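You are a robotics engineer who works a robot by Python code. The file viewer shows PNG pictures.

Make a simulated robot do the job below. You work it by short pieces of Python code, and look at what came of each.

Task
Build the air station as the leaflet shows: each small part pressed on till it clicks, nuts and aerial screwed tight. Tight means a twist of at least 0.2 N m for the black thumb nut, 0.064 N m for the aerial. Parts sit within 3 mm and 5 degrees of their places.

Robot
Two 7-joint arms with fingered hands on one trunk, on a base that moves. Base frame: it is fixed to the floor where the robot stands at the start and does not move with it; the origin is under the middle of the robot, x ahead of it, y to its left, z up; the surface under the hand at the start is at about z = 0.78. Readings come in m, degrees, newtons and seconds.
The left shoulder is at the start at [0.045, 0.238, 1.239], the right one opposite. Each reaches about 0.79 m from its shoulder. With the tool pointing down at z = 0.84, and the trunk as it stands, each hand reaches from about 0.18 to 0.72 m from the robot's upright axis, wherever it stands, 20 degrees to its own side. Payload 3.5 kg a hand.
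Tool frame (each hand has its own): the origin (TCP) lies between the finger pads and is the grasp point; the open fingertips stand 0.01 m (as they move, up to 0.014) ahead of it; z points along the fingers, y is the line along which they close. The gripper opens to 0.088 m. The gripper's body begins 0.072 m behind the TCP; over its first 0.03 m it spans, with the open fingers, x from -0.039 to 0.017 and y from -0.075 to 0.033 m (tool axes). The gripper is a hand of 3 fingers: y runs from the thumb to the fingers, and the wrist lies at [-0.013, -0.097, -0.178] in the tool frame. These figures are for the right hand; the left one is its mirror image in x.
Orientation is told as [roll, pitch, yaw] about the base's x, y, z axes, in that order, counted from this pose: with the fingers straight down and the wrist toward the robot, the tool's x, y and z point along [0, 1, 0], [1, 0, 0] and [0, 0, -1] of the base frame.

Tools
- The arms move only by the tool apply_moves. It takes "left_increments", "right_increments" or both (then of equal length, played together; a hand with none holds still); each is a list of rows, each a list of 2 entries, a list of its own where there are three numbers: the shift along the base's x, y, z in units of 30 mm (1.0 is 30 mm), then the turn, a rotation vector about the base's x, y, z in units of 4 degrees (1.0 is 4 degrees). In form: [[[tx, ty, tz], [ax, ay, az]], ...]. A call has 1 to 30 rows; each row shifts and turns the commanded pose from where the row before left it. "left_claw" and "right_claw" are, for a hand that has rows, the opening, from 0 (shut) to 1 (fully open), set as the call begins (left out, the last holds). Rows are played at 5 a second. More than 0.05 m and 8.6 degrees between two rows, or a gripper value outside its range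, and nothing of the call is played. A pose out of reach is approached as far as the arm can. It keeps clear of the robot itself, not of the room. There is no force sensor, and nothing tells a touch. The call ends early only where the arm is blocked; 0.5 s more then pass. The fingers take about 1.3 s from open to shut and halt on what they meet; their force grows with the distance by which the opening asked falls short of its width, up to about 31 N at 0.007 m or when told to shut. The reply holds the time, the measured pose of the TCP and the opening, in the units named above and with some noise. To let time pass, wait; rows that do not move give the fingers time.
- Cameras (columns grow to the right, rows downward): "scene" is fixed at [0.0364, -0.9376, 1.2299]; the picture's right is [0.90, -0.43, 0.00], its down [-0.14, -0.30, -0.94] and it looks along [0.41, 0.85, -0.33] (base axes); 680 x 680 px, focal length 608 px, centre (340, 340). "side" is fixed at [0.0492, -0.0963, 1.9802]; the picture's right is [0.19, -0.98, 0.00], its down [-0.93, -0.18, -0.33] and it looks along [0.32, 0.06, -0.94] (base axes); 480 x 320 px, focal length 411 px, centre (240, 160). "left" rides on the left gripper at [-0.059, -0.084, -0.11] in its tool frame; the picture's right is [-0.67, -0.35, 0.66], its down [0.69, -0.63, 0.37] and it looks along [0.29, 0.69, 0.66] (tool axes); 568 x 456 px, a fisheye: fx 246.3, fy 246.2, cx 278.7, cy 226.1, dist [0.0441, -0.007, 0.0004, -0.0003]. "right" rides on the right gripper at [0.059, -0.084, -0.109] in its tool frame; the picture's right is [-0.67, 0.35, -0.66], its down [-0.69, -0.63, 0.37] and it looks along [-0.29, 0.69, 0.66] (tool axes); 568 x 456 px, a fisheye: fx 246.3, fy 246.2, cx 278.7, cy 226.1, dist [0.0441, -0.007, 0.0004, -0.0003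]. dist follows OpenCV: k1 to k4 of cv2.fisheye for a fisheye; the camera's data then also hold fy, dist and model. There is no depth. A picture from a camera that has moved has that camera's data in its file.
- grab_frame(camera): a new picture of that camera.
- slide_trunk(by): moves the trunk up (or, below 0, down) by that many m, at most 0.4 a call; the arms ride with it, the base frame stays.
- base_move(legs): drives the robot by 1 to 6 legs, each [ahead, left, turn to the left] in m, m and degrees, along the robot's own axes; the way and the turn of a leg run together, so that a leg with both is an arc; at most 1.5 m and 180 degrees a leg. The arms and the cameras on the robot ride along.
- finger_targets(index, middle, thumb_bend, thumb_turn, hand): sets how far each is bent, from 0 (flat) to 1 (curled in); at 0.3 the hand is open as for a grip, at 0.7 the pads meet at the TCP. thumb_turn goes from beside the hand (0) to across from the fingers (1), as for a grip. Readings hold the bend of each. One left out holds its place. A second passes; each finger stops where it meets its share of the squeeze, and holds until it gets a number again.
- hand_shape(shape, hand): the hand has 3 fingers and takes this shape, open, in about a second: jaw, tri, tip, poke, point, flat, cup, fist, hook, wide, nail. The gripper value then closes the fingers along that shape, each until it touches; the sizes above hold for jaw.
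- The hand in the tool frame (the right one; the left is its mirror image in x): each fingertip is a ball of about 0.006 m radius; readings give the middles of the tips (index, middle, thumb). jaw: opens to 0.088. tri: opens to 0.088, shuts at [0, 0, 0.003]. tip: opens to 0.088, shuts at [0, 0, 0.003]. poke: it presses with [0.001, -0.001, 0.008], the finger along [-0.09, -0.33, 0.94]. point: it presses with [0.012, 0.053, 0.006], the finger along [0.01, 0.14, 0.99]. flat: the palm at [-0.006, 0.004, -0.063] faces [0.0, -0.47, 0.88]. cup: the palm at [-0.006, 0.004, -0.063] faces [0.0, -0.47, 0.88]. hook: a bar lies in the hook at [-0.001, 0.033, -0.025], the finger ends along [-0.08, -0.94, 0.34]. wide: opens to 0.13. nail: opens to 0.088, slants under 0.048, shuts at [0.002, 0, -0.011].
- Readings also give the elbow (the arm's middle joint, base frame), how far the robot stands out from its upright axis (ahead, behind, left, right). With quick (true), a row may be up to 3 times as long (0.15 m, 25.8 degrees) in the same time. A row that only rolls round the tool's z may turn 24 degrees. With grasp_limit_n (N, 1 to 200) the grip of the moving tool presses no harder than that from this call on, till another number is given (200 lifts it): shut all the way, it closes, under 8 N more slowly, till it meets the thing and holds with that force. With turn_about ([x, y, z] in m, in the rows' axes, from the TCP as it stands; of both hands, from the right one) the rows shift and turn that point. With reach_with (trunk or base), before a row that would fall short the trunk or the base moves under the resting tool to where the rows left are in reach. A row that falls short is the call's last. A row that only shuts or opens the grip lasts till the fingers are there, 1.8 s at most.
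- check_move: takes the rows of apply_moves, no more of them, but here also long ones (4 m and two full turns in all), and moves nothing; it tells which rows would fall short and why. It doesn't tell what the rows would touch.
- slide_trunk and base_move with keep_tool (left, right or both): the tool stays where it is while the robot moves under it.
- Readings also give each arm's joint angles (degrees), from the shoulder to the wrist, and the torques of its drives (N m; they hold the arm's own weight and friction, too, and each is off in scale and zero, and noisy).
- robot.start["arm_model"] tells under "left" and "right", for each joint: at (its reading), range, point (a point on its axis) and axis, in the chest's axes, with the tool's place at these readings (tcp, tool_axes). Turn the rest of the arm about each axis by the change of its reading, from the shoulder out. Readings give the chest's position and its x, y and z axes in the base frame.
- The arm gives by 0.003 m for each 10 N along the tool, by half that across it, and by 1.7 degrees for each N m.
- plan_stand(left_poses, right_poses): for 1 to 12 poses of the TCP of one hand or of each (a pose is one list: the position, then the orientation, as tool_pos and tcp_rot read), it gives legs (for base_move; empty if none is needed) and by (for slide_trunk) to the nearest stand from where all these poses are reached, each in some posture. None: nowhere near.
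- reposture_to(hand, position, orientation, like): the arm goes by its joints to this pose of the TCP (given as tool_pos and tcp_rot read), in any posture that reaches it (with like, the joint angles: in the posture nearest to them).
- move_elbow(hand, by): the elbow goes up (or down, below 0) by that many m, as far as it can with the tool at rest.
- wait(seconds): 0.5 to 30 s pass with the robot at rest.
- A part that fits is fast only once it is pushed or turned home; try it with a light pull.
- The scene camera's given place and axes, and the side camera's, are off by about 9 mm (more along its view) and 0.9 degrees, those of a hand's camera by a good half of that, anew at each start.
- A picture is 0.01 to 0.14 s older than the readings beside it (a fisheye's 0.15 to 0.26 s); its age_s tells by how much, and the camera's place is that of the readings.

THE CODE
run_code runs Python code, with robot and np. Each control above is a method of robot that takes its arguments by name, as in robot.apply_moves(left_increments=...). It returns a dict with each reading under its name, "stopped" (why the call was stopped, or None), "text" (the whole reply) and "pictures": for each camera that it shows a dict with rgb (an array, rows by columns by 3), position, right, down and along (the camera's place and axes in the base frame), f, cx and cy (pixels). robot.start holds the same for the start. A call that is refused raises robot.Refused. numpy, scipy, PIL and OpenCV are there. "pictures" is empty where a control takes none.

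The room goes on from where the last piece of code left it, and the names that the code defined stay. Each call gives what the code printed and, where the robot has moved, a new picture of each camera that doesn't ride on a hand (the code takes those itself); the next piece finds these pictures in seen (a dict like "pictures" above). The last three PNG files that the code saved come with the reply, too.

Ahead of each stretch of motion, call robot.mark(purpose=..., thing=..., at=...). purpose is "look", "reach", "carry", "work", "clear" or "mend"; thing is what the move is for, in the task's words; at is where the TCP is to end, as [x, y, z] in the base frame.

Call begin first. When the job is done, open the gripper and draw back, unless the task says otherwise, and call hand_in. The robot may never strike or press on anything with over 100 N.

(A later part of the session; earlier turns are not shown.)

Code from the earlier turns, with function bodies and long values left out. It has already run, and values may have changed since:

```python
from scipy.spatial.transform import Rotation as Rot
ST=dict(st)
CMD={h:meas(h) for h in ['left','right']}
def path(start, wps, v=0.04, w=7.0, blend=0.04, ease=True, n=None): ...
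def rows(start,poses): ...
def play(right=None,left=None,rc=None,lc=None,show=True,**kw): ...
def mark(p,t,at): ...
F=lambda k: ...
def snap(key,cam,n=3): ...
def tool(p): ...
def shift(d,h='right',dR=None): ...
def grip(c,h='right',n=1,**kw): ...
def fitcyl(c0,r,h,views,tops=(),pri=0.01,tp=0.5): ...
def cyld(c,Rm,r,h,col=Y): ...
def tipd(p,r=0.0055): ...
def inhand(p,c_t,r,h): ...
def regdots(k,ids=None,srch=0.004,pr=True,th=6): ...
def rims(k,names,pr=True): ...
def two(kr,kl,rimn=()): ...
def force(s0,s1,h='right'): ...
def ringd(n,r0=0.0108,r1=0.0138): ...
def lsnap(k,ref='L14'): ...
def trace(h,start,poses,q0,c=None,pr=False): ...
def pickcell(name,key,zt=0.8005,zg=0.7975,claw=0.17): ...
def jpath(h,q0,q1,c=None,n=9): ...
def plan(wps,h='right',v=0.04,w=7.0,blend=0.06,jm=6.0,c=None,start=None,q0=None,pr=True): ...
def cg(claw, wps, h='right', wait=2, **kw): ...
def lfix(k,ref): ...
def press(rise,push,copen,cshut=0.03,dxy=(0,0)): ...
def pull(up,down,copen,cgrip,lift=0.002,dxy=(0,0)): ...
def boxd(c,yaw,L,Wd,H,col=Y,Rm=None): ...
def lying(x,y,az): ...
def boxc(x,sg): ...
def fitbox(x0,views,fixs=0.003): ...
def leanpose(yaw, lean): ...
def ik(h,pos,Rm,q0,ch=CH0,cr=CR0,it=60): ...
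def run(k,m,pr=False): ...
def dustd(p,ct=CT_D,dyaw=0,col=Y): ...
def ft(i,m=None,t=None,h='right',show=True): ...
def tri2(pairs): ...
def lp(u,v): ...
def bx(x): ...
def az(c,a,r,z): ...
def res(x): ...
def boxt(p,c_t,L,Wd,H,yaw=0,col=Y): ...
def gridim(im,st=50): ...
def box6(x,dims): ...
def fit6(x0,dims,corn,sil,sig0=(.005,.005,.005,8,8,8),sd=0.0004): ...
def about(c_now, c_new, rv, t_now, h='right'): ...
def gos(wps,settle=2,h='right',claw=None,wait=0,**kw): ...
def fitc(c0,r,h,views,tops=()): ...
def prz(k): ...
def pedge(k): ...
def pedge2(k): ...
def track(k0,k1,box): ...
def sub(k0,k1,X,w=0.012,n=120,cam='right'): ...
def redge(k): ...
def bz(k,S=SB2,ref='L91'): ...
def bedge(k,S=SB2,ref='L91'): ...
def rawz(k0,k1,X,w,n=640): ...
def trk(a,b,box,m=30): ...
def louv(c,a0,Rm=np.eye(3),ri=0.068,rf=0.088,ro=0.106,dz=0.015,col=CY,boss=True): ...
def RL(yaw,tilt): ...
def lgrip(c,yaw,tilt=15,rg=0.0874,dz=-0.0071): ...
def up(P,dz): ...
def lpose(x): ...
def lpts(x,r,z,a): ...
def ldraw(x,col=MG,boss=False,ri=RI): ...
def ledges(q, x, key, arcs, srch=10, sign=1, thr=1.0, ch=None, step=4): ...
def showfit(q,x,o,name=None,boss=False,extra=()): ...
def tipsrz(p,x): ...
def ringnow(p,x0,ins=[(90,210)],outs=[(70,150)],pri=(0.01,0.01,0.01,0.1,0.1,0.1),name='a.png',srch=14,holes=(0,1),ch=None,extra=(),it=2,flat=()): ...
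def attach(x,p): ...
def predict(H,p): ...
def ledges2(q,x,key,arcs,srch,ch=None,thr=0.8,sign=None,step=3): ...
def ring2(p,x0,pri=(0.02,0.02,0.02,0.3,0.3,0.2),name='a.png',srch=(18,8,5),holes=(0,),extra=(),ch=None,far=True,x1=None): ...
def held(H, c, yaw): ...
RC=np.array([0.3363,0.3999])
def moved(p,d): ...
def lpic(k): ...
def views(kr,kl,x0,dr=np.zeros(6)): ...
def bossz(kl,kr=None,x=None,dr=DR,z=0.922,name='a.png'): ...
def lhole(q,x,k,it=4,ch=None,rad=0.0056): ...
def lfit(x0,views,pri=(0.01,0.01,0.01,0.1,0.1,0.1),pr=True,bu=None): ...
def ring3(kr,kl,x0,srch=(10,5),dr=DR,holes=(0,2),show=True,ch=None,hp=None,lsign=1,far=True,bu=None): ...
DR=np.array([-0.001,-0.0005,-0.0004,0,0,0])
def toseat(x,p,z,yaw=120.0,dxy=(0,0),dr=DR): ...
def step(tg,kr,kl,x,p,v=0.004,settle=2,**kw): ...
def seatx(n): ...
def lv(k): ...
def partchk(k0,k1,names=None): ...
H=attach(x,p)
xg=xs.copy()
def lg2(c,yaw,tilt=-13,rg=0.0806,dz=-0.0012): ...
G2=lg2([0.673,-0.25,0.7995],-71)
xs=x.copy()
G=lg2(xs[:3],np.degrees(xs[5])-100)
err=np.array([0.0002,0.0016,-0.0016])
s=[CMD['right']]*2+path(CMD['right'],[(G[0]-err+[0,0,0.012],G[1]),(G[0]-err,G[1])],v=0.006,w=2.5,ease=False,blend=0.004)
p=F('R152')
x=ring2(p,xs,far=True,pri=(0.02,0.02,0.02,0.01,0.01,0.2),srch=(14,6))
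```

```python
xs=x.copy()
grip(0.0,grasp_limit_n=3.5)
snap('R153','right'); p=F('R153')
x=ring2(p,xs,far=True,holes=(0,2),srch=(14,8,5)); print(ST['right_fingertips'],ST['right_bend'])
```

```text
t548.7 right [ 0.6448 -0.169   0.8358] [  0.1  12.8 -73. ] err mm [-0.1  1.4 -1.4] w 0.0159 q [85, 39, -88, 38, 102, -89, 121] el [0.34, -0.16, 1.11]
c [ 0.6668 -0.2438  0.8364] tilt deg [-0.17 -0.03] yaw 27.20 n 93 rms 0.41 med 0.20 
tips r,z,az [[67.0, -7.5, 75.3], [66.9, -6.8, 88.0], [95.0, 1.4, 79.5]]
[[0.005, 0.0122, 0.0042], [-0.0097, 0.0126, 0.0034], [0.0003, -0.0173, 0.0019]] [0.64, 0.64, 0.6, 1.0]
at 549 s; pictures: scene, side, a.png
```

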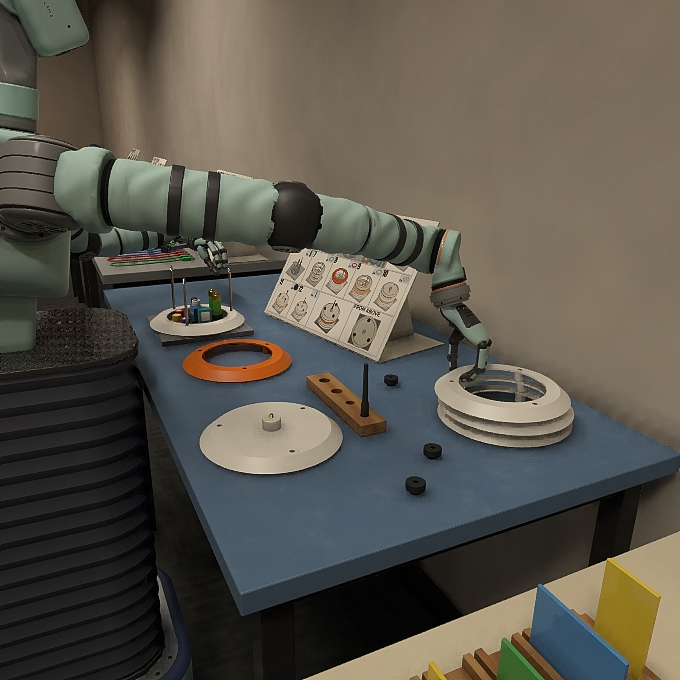

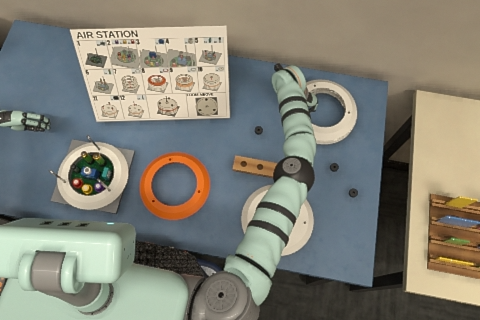

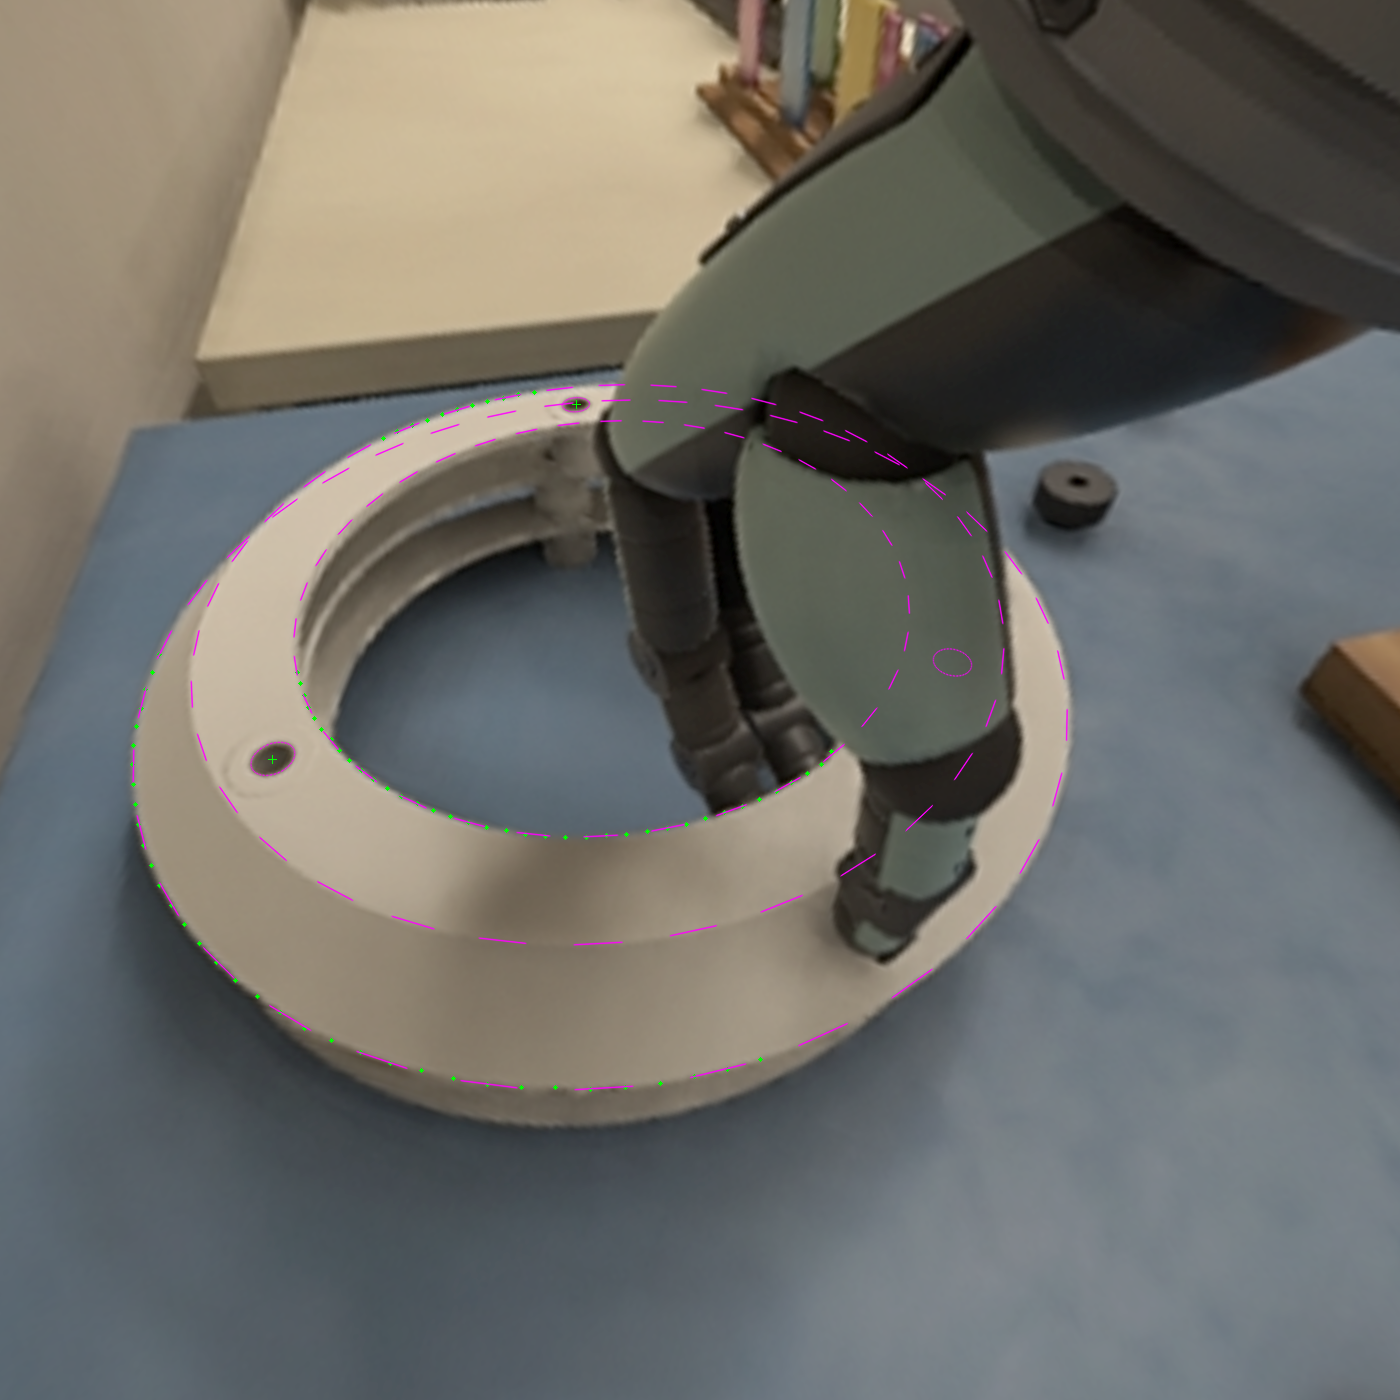

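```python
H=attach(x,p)
mark('carry','white louvre',lg2((0.336,0.40,0.83),20)[0])
gos([shift([0,0,0.012])],settle=2,v=0.004,ease=False)
snap('R154','right'); p=F('R154')
x=ring2(p,predict(H,p),far=True,holes=(0,2),srch=(12,8,5)); print(ST['right_fingertips'],ST['right_bend'])
```

```text
t549.8 right [ 0.6455 -0.1692  0.8474] [  0.1  12.8 -73. ] err mm [ 0.6  1.2 -1.8] w 0.0159 q [86, 40, -87, 40, 102, -90, 122] el [0.34, -0.17, 1.11]
c [ 0.6703 -0.2445  0.8495] tilt deg [-0.27 -0.73] yaw 29.29 n 94 rms 0.42 med 0.22 
tips r,z,az [[67.9, -7.7, 75.6], [68.3, -6.9, 88.0], [96.1, 1.3, 79.0]]
[[0.005, 0.0122, 0.0042], [-0.0097, 0.0126, 0.0034], [0.0003, -0.0173, 0.0019]] [0.64, 0.63, 0.61, 1.0]
at 550 s; pictures: scene, side, a.png
```

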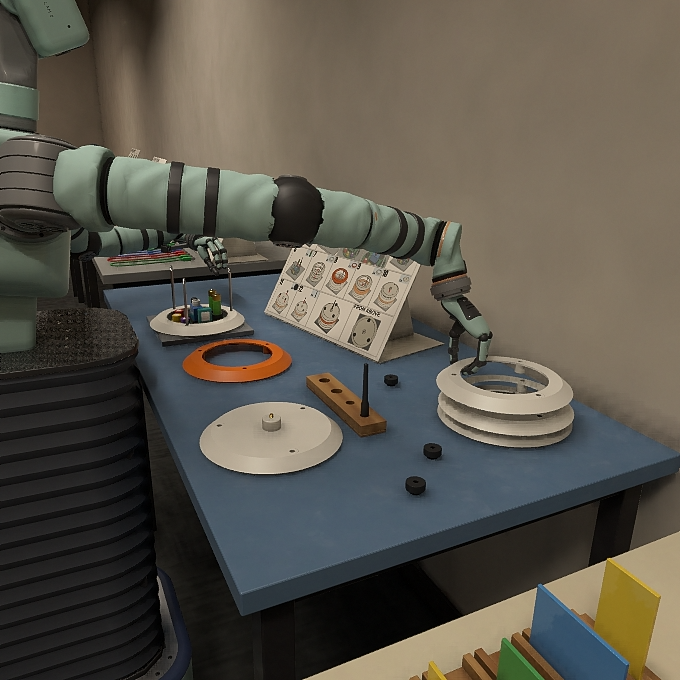

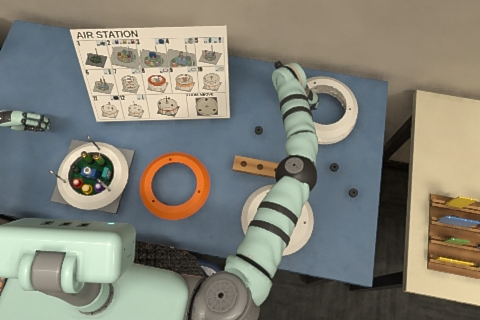

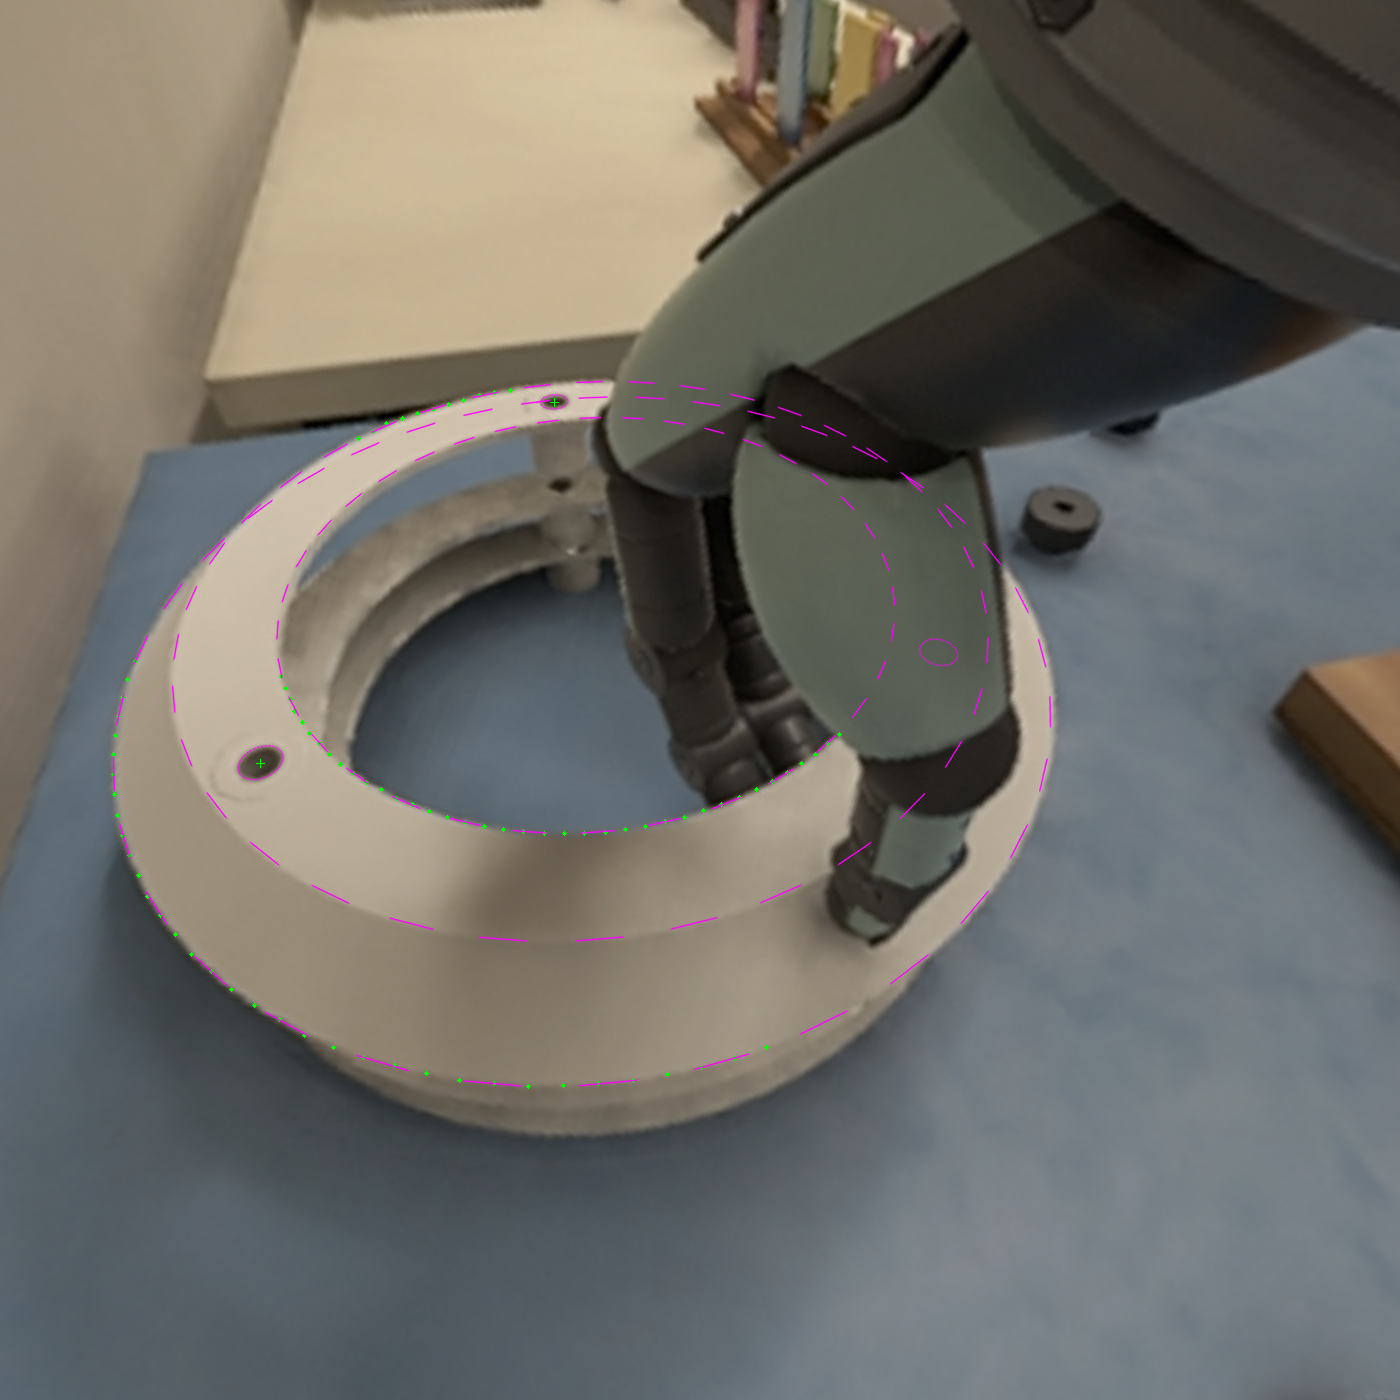

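```python
def carry_ring(x,p,zh=0.943):
    H=attach(x,p); y_=np.degrees(x[5]); e=np.array([0.0003,0.0028,-0.002])
    wR=[held(H,(x[0],x[1],0.93),y_),held(H,(0.57,-0.06,0.955),y_+40),held(H,(0.44,0.24,0.962),112),held(H,(RC[0]-e[0],RC[1]-e[1],0.962),120),held(H,(RC[0]-e[0],RC[1]-e[1],zh-e[2]),120)]
    sR=plan(wR,v=0.033,w=5,blend=0.04); t=robot.check_move(right_increments=rows(CMD['right'],wR))['text'][:160]; print(t)
    return H,sR,t.startswith('every')
H,sR,ok=carry_ring(x,p)
if ok:
    play(right=sR+[sR[-1]]*2)
    snap('R155','right'); snap('L116','left'); p=F('R155')
    x=ring3('R155','L116',predict(H,moved(p,DR)),srch=(25,12,6),dr=DR,holes=(0,2),show=True); bossz('L116','R155',x,dr=DR,z=0.92)
```

```text
rows 31 q2 max 59 q range [86, -2, -87, 38, 102, -102, 121] [115, 59, -79, 114, 108, -90, 134] end [113, -2, -80, 92, 104, -101, 133] ikerr 0.0001 elbow z min 1.12 end el [0.31 0.08 1.19]
every row is in reach
right fingertips at the last pose, as now bent (base frame): [[0.27, 0.38, 0.936], [0.276, 0.366, 0.937], [0.245, 0.367, 0.944]]
t557.3 right [0.2617 0.3739 0.9439] [-0.5 13.2 17.4] err mm [-0.   3.1 -0.3] w 0.0156 q [117, -2, -81, 92, 106, -97, 133] el [0.31, 0.09, 1.2]
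c [0.3377 0.4001 0.9398] tilt deg [3.62 1.29] yaw 119.24 n 85 rms 2.25 med 0.65 
A boss-rod mm [ 1.9  1.7 11.7]  B boss-rod mm [0.  2.  3.2]  C boss-rod mm [0.9 0.4 4.8]
at 557 s; pictures: scene, side, b.png, c.png, a.png
```

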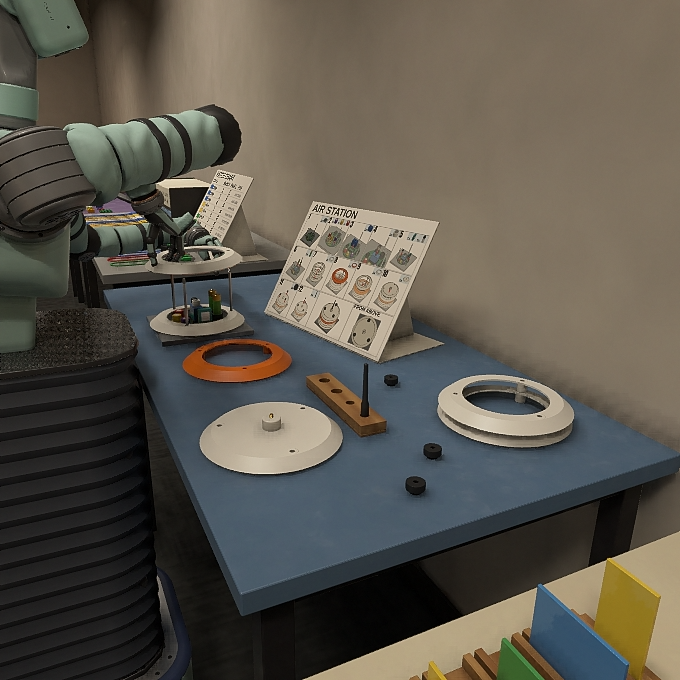

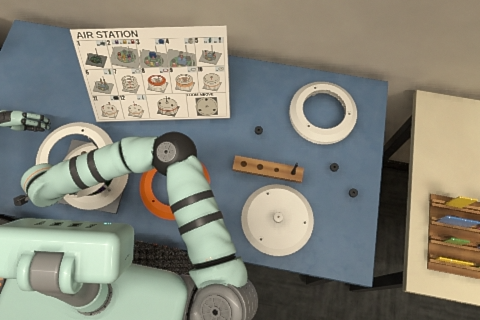

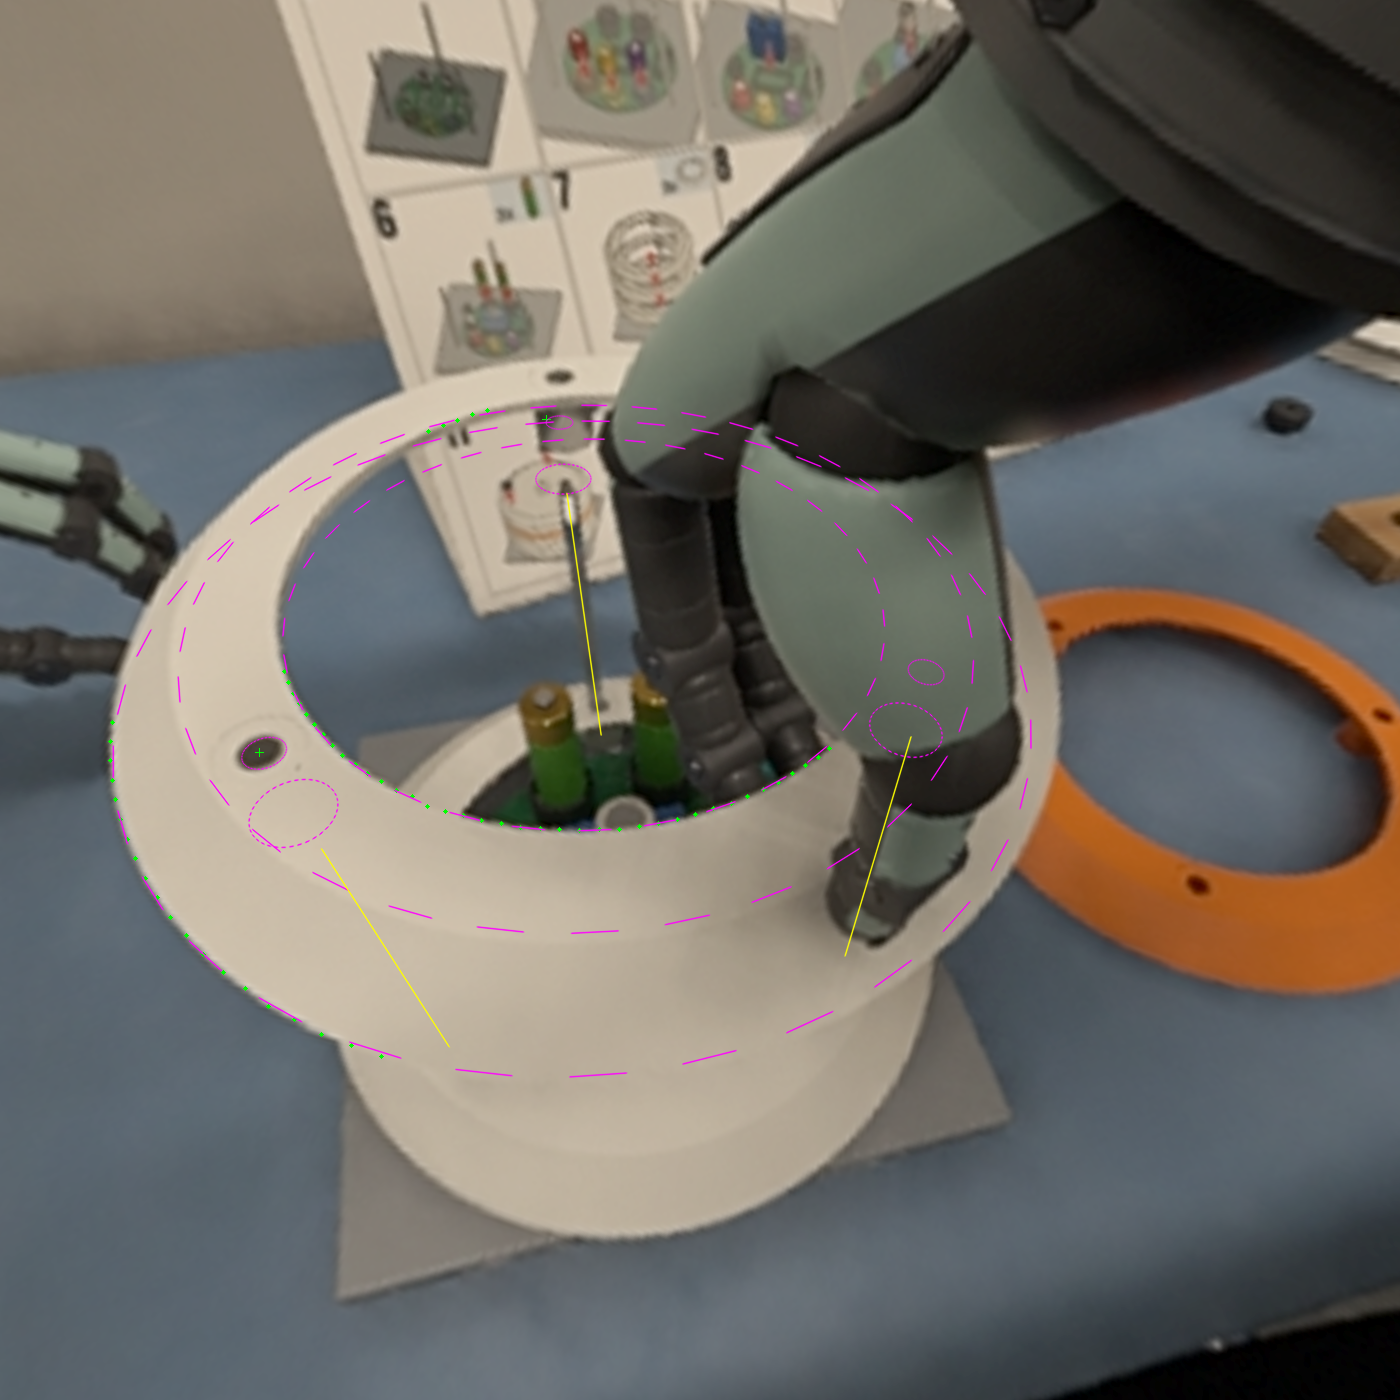

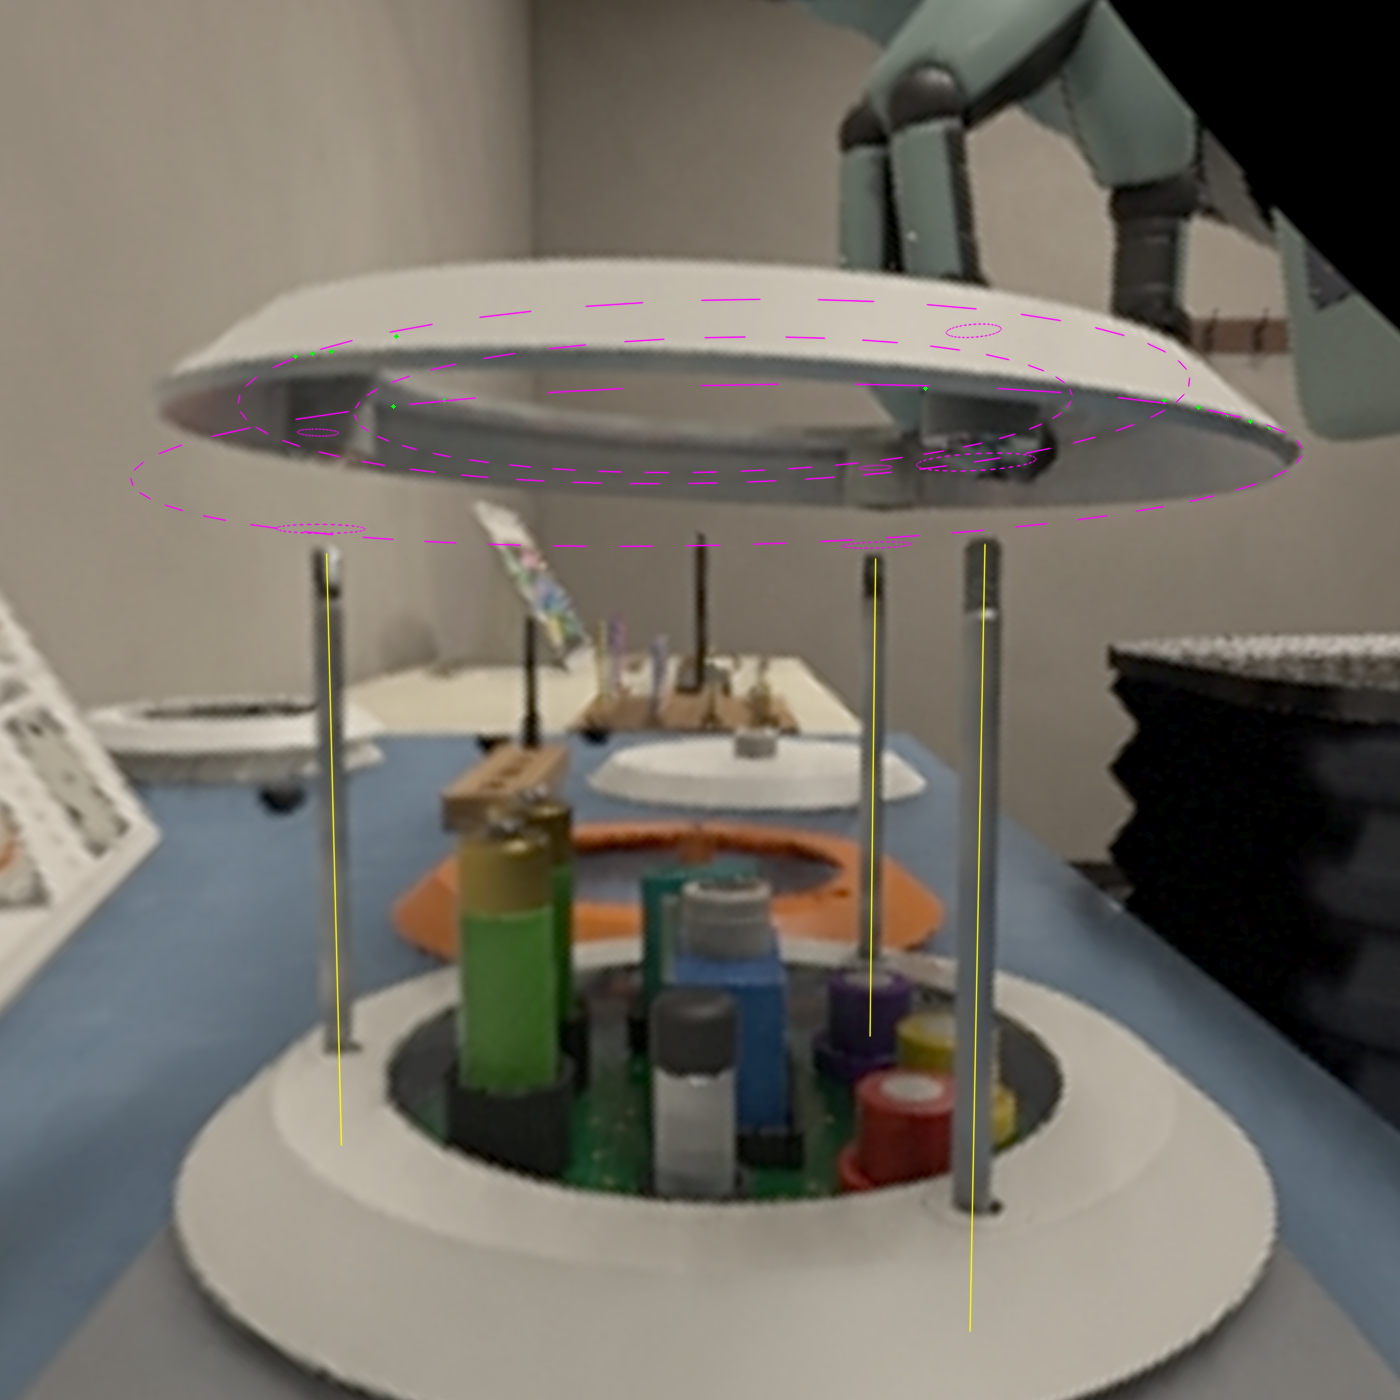

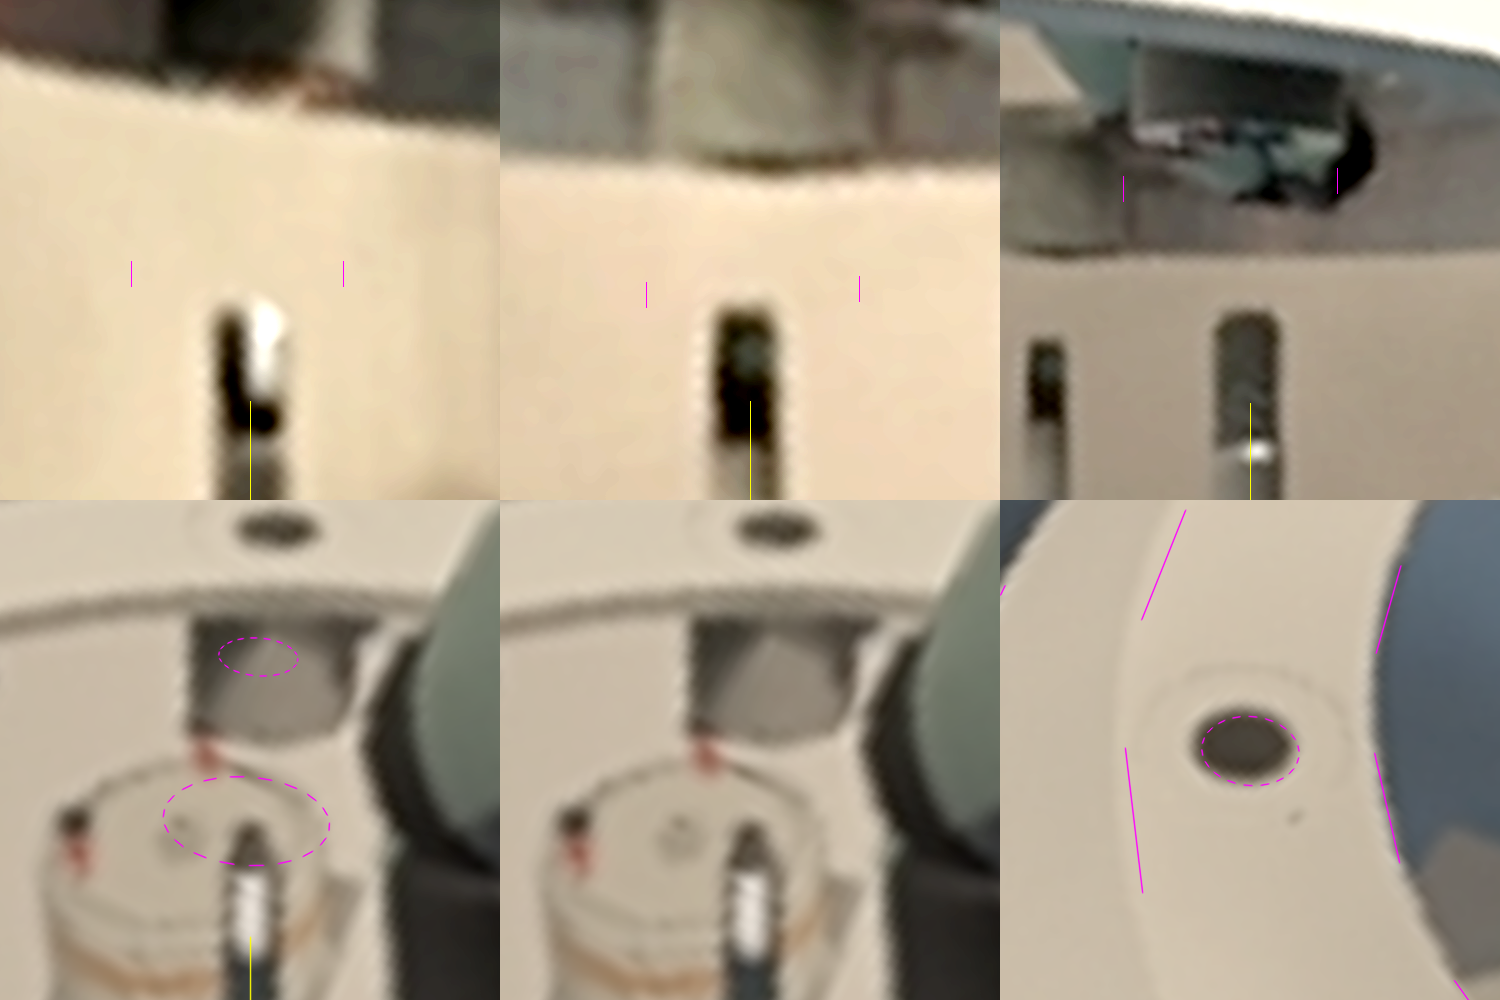

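```python
import io,contextlib
def pitched(x,p,a,b=0):
    t,Rm=tool(p); c,Rr_=lpose(x); u=(c-t)*[1,1,0]; u/=np.linalg.norm(u); dR=Rot.from_rotvec(np.radians(a)*np.cross(u,[0,0,1])+np.radians(b)*u).as_matrix()
    c2=t+dR@(c-t); return predict((Rm.T@(c2-t),Rm.T@dR@Rr_),p)
def score(kr,kl,x,dr=DR):
    qr,ql,ah=views(kr,kl,x,dr); n=0
    n+=len(ledges2(qr,x,'flat',[(ah-192,ah-160)],3))*2+len(ledges2(qr,x,'in',[(ah-95,ah+18)],3)); al=90-np.degrees(x[5])
    n+=len(ledges2(ql,x,'out',[(al-50,al+50)],3))+len(ledges2(ql,x,'flat',[(al-45,al+15)],3))
    return n
def ringbest(kr,kl,x0,pit=(0,1.5,3,4.5),**kw):
    best=None
    for a in pit:
        with contextlib.redirect_stdout(io.StringIO()):
            try: xx=ring3(kr,kl,pitched(x0,F(kr),a),srch=(14,8,5),show=False,**kw); sc=score(kr,kl,xx)
            except Exception as e: continue
        if best is None or sc>best[0]: best=(sc,a,xx)
    print('best',best[:2]); return best[2]
x1=ringbest('R155','L116',predict(H,moved(p,DR)),dr=DR)
xa=ring3('R155','L116',x1,srch=(5,),dr=DR,show=False)
x=ring3('R155','L116',x1,srch=(5,),dr=DR,show=False,bu={'C':1.4,'B':1.6,'A':-0.6}); bossz('L116','R155',x,dr=DR,z=0.924)
```

```text
best (100, 3)
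c [0.3351 0.399  0.9489] tilt deg [ 0.89 -3.05] yaw 118.90 n 127 rms 0.82 med 0.60 
A boss-rod mm [ 1.1  0.1 14.7]  B boss-rod mm [-1.4  0.2 12.5]  C boss-rod mm [-0.4 -2.1 19.8]  
c [0.3349 0.3989 0.9491] tilt deg [ 0.81 -3.04] yaw 118.98 n 139 rms 0.80 med 0.55 [-0.5  0.3 -0.3]
A boss-rod mm [ 0.9  0.  14.8]  B boss-rod mm [-1.5  0.  12.8]  C boss-rod mm [-0.5 -2.1 19.9]
at 557 s; pictures: a.png
```

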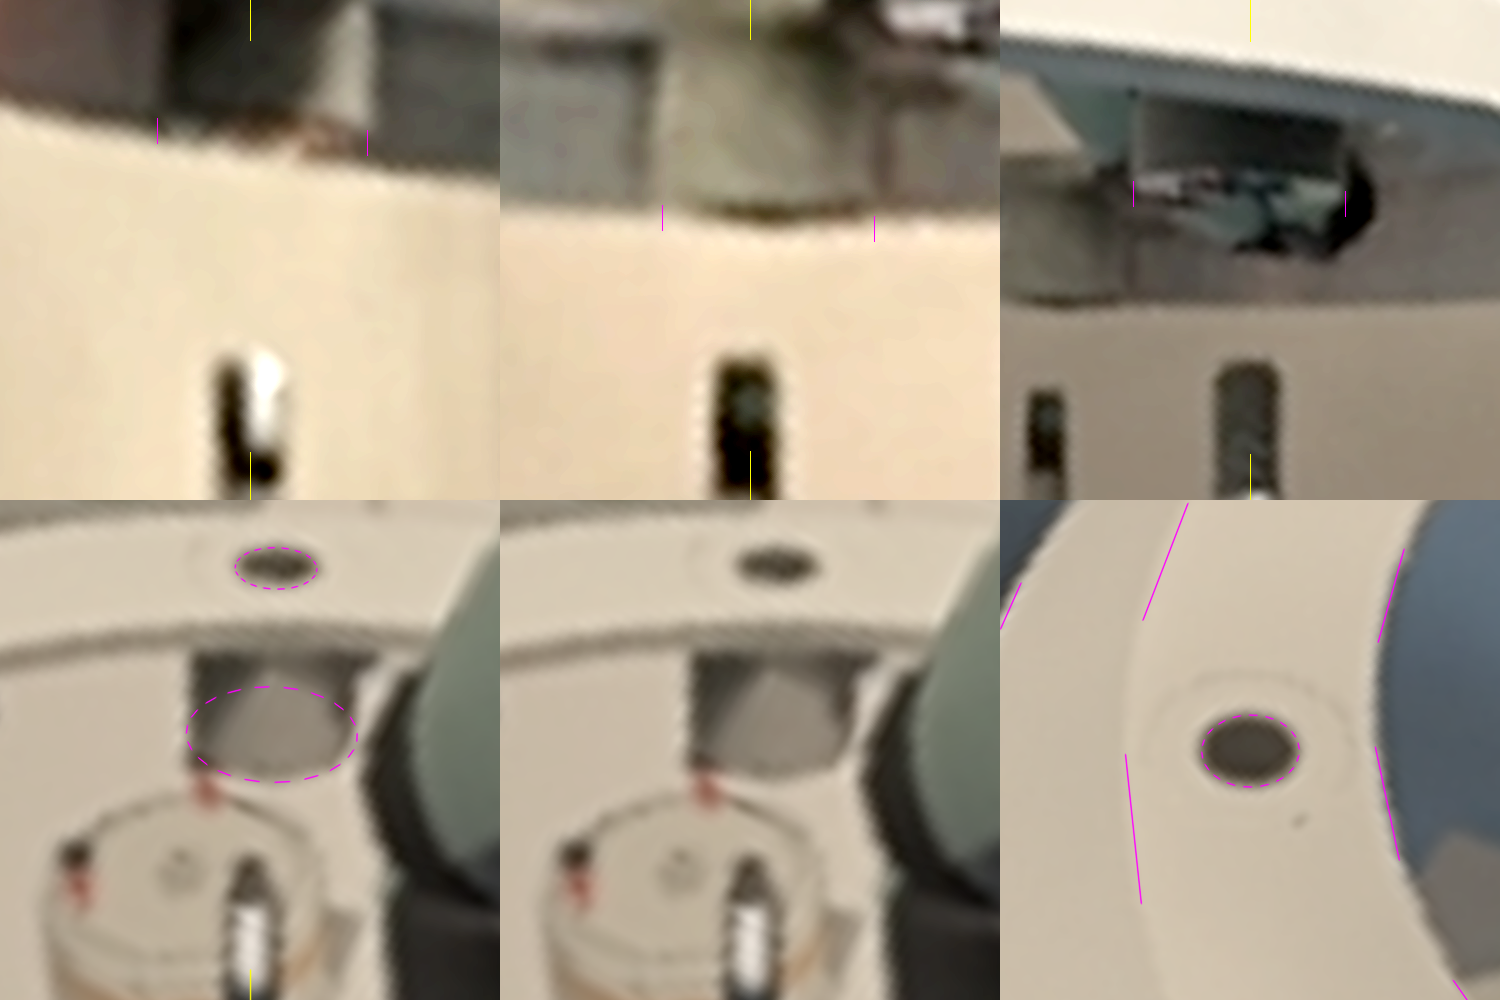

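```python
import inspect
mark('carry','white louvre',toseat(x,p,0.9355)[0])
x,p=step(toseat(x,p,0.9355),'R156','L117',x,p); bossz('L117','R156',x,dr=DR,z=0.917)
```

```text
t558.3 right [0.2644 0.3725 0.9341] [-0.4 16.3 18.4] err mm [ 1.   2.1 -0.8] w 0.0156 q [117, -1, -84, 90, 107, -92, 128] el [0.31, 0.08, 1.21]
force [ 0.3  2.3 -2.6]
c [0.3375 0.4002 0.9342] tilt deg [ 0.67 -0.12] yaw 120.02 n 84 rms 1.58 med 0.49 
A boss-rod mm [1.3 0.5 1.6]  B boss-rod mm [1.3 0.5 0. ]  C boss-rod mm [1.3 0.5 1.1]
at 558 s; pictures: scene, side, a.png
```

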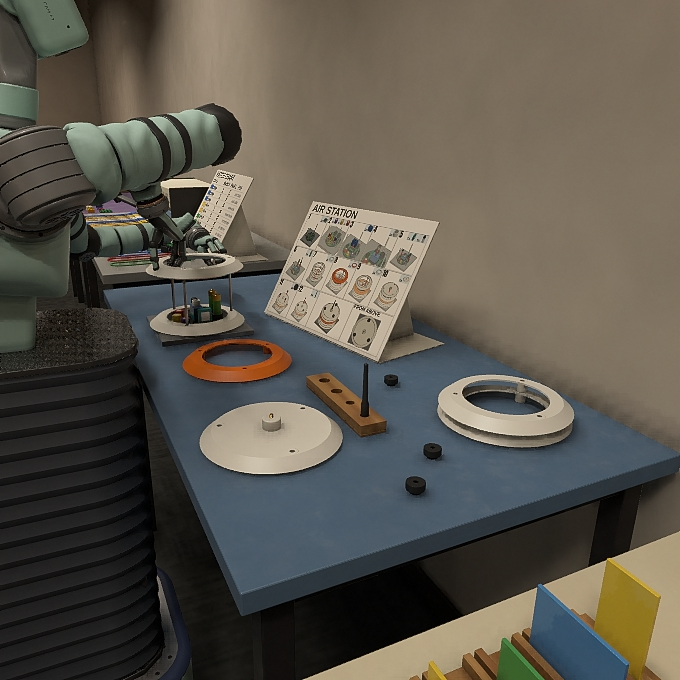

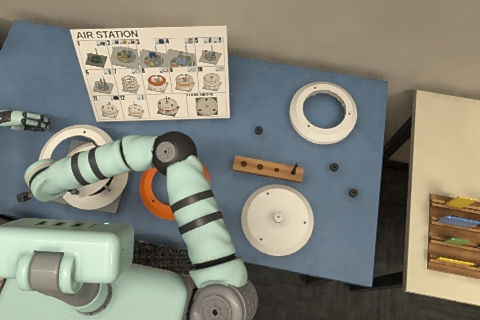

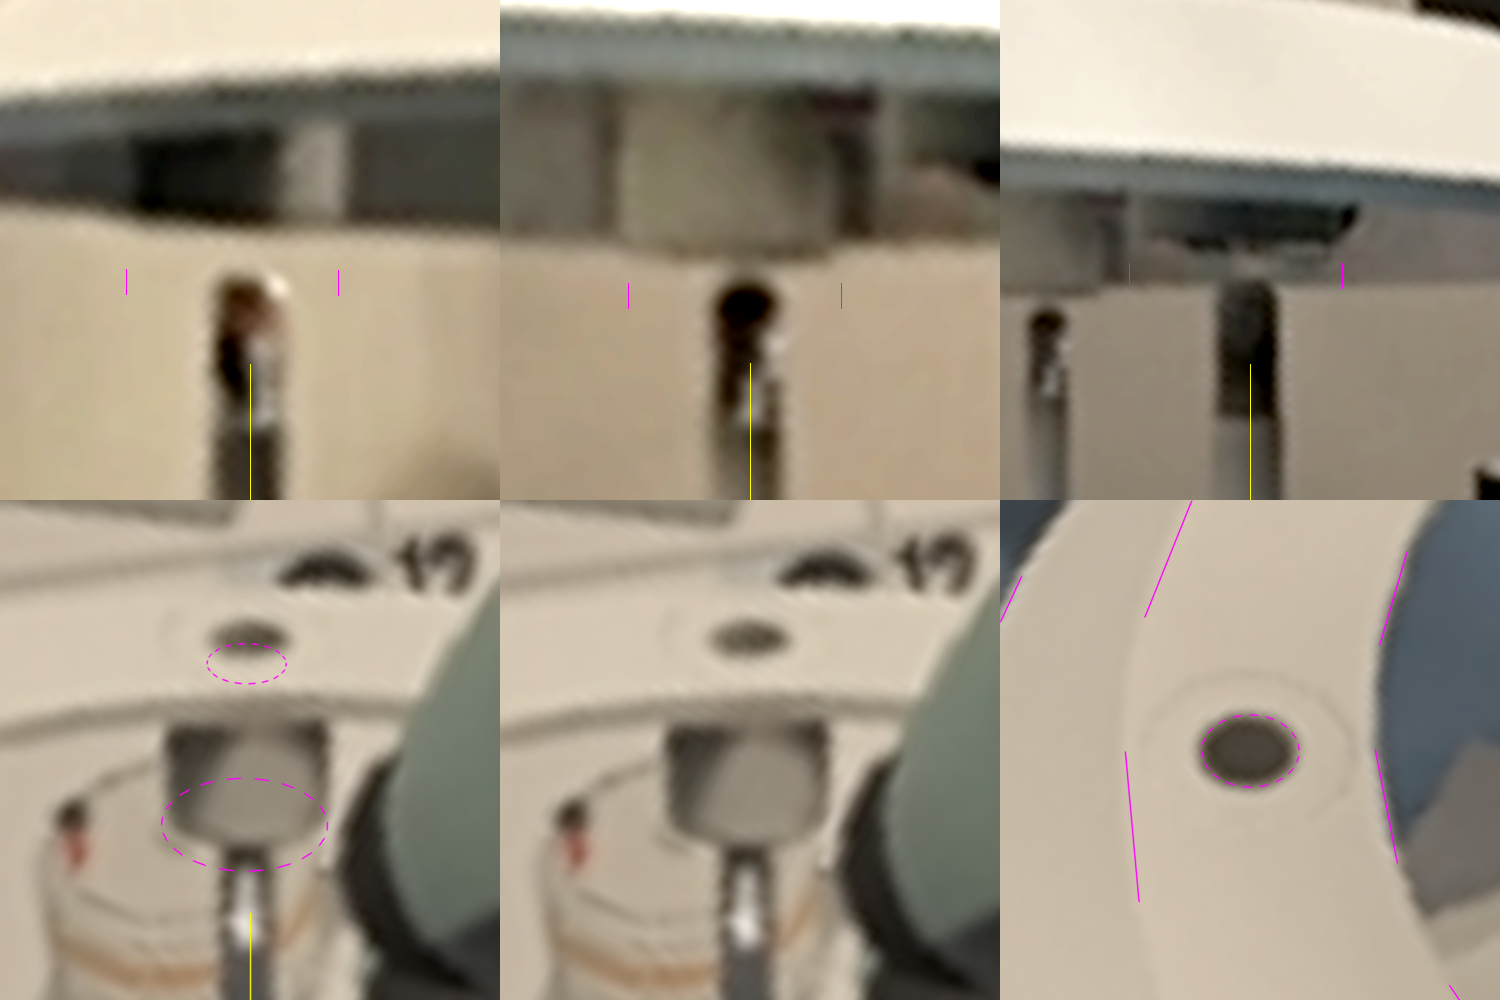

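```python
s0=dict(ST); H=attach(x,moved(p,DR))
gos([shift([-0.0009,-0.0002,-0.0005]),shift([-0.0009,-0.0002,-0.010])],settle=1,v=0.003,w=1.5,ease=False,blend=0.0005); print(force(s0,ST).round(1))
snap('R157','right'); snap('L118','left'); p=F('R157'); x=ring3('R157','L118',predict(H,moved(p,DR)),dr=DR,show=False); bossz('L118','R157',x,dr=DR,z=0.912)
```

```text
t559.4 right [0.2625 0.3725 0.9234] [-0.4 16.3 18.4] err mm [ 0.   2.3 -1.5] w 0.0156 q [116, -2, -85, 90, 106, -92, 128] el [0.31, 0.08, 1.2]
[ 0.1 -1.2  1.2]
c [0.3359 0.3995 0.9251] tilt deg [ 0.18 -0.97] yaw 119.91 n 92 rms 0.68 med 0.50 
A boss-rod mm [ 0.1 -0.2 -8.6]  B boss-rod mm [-0.1 -0.2 -9.1]  C boss-rod mm [-0.  -0.4 -6.9]
at 559 s; pictures: scene, side, a.png
```

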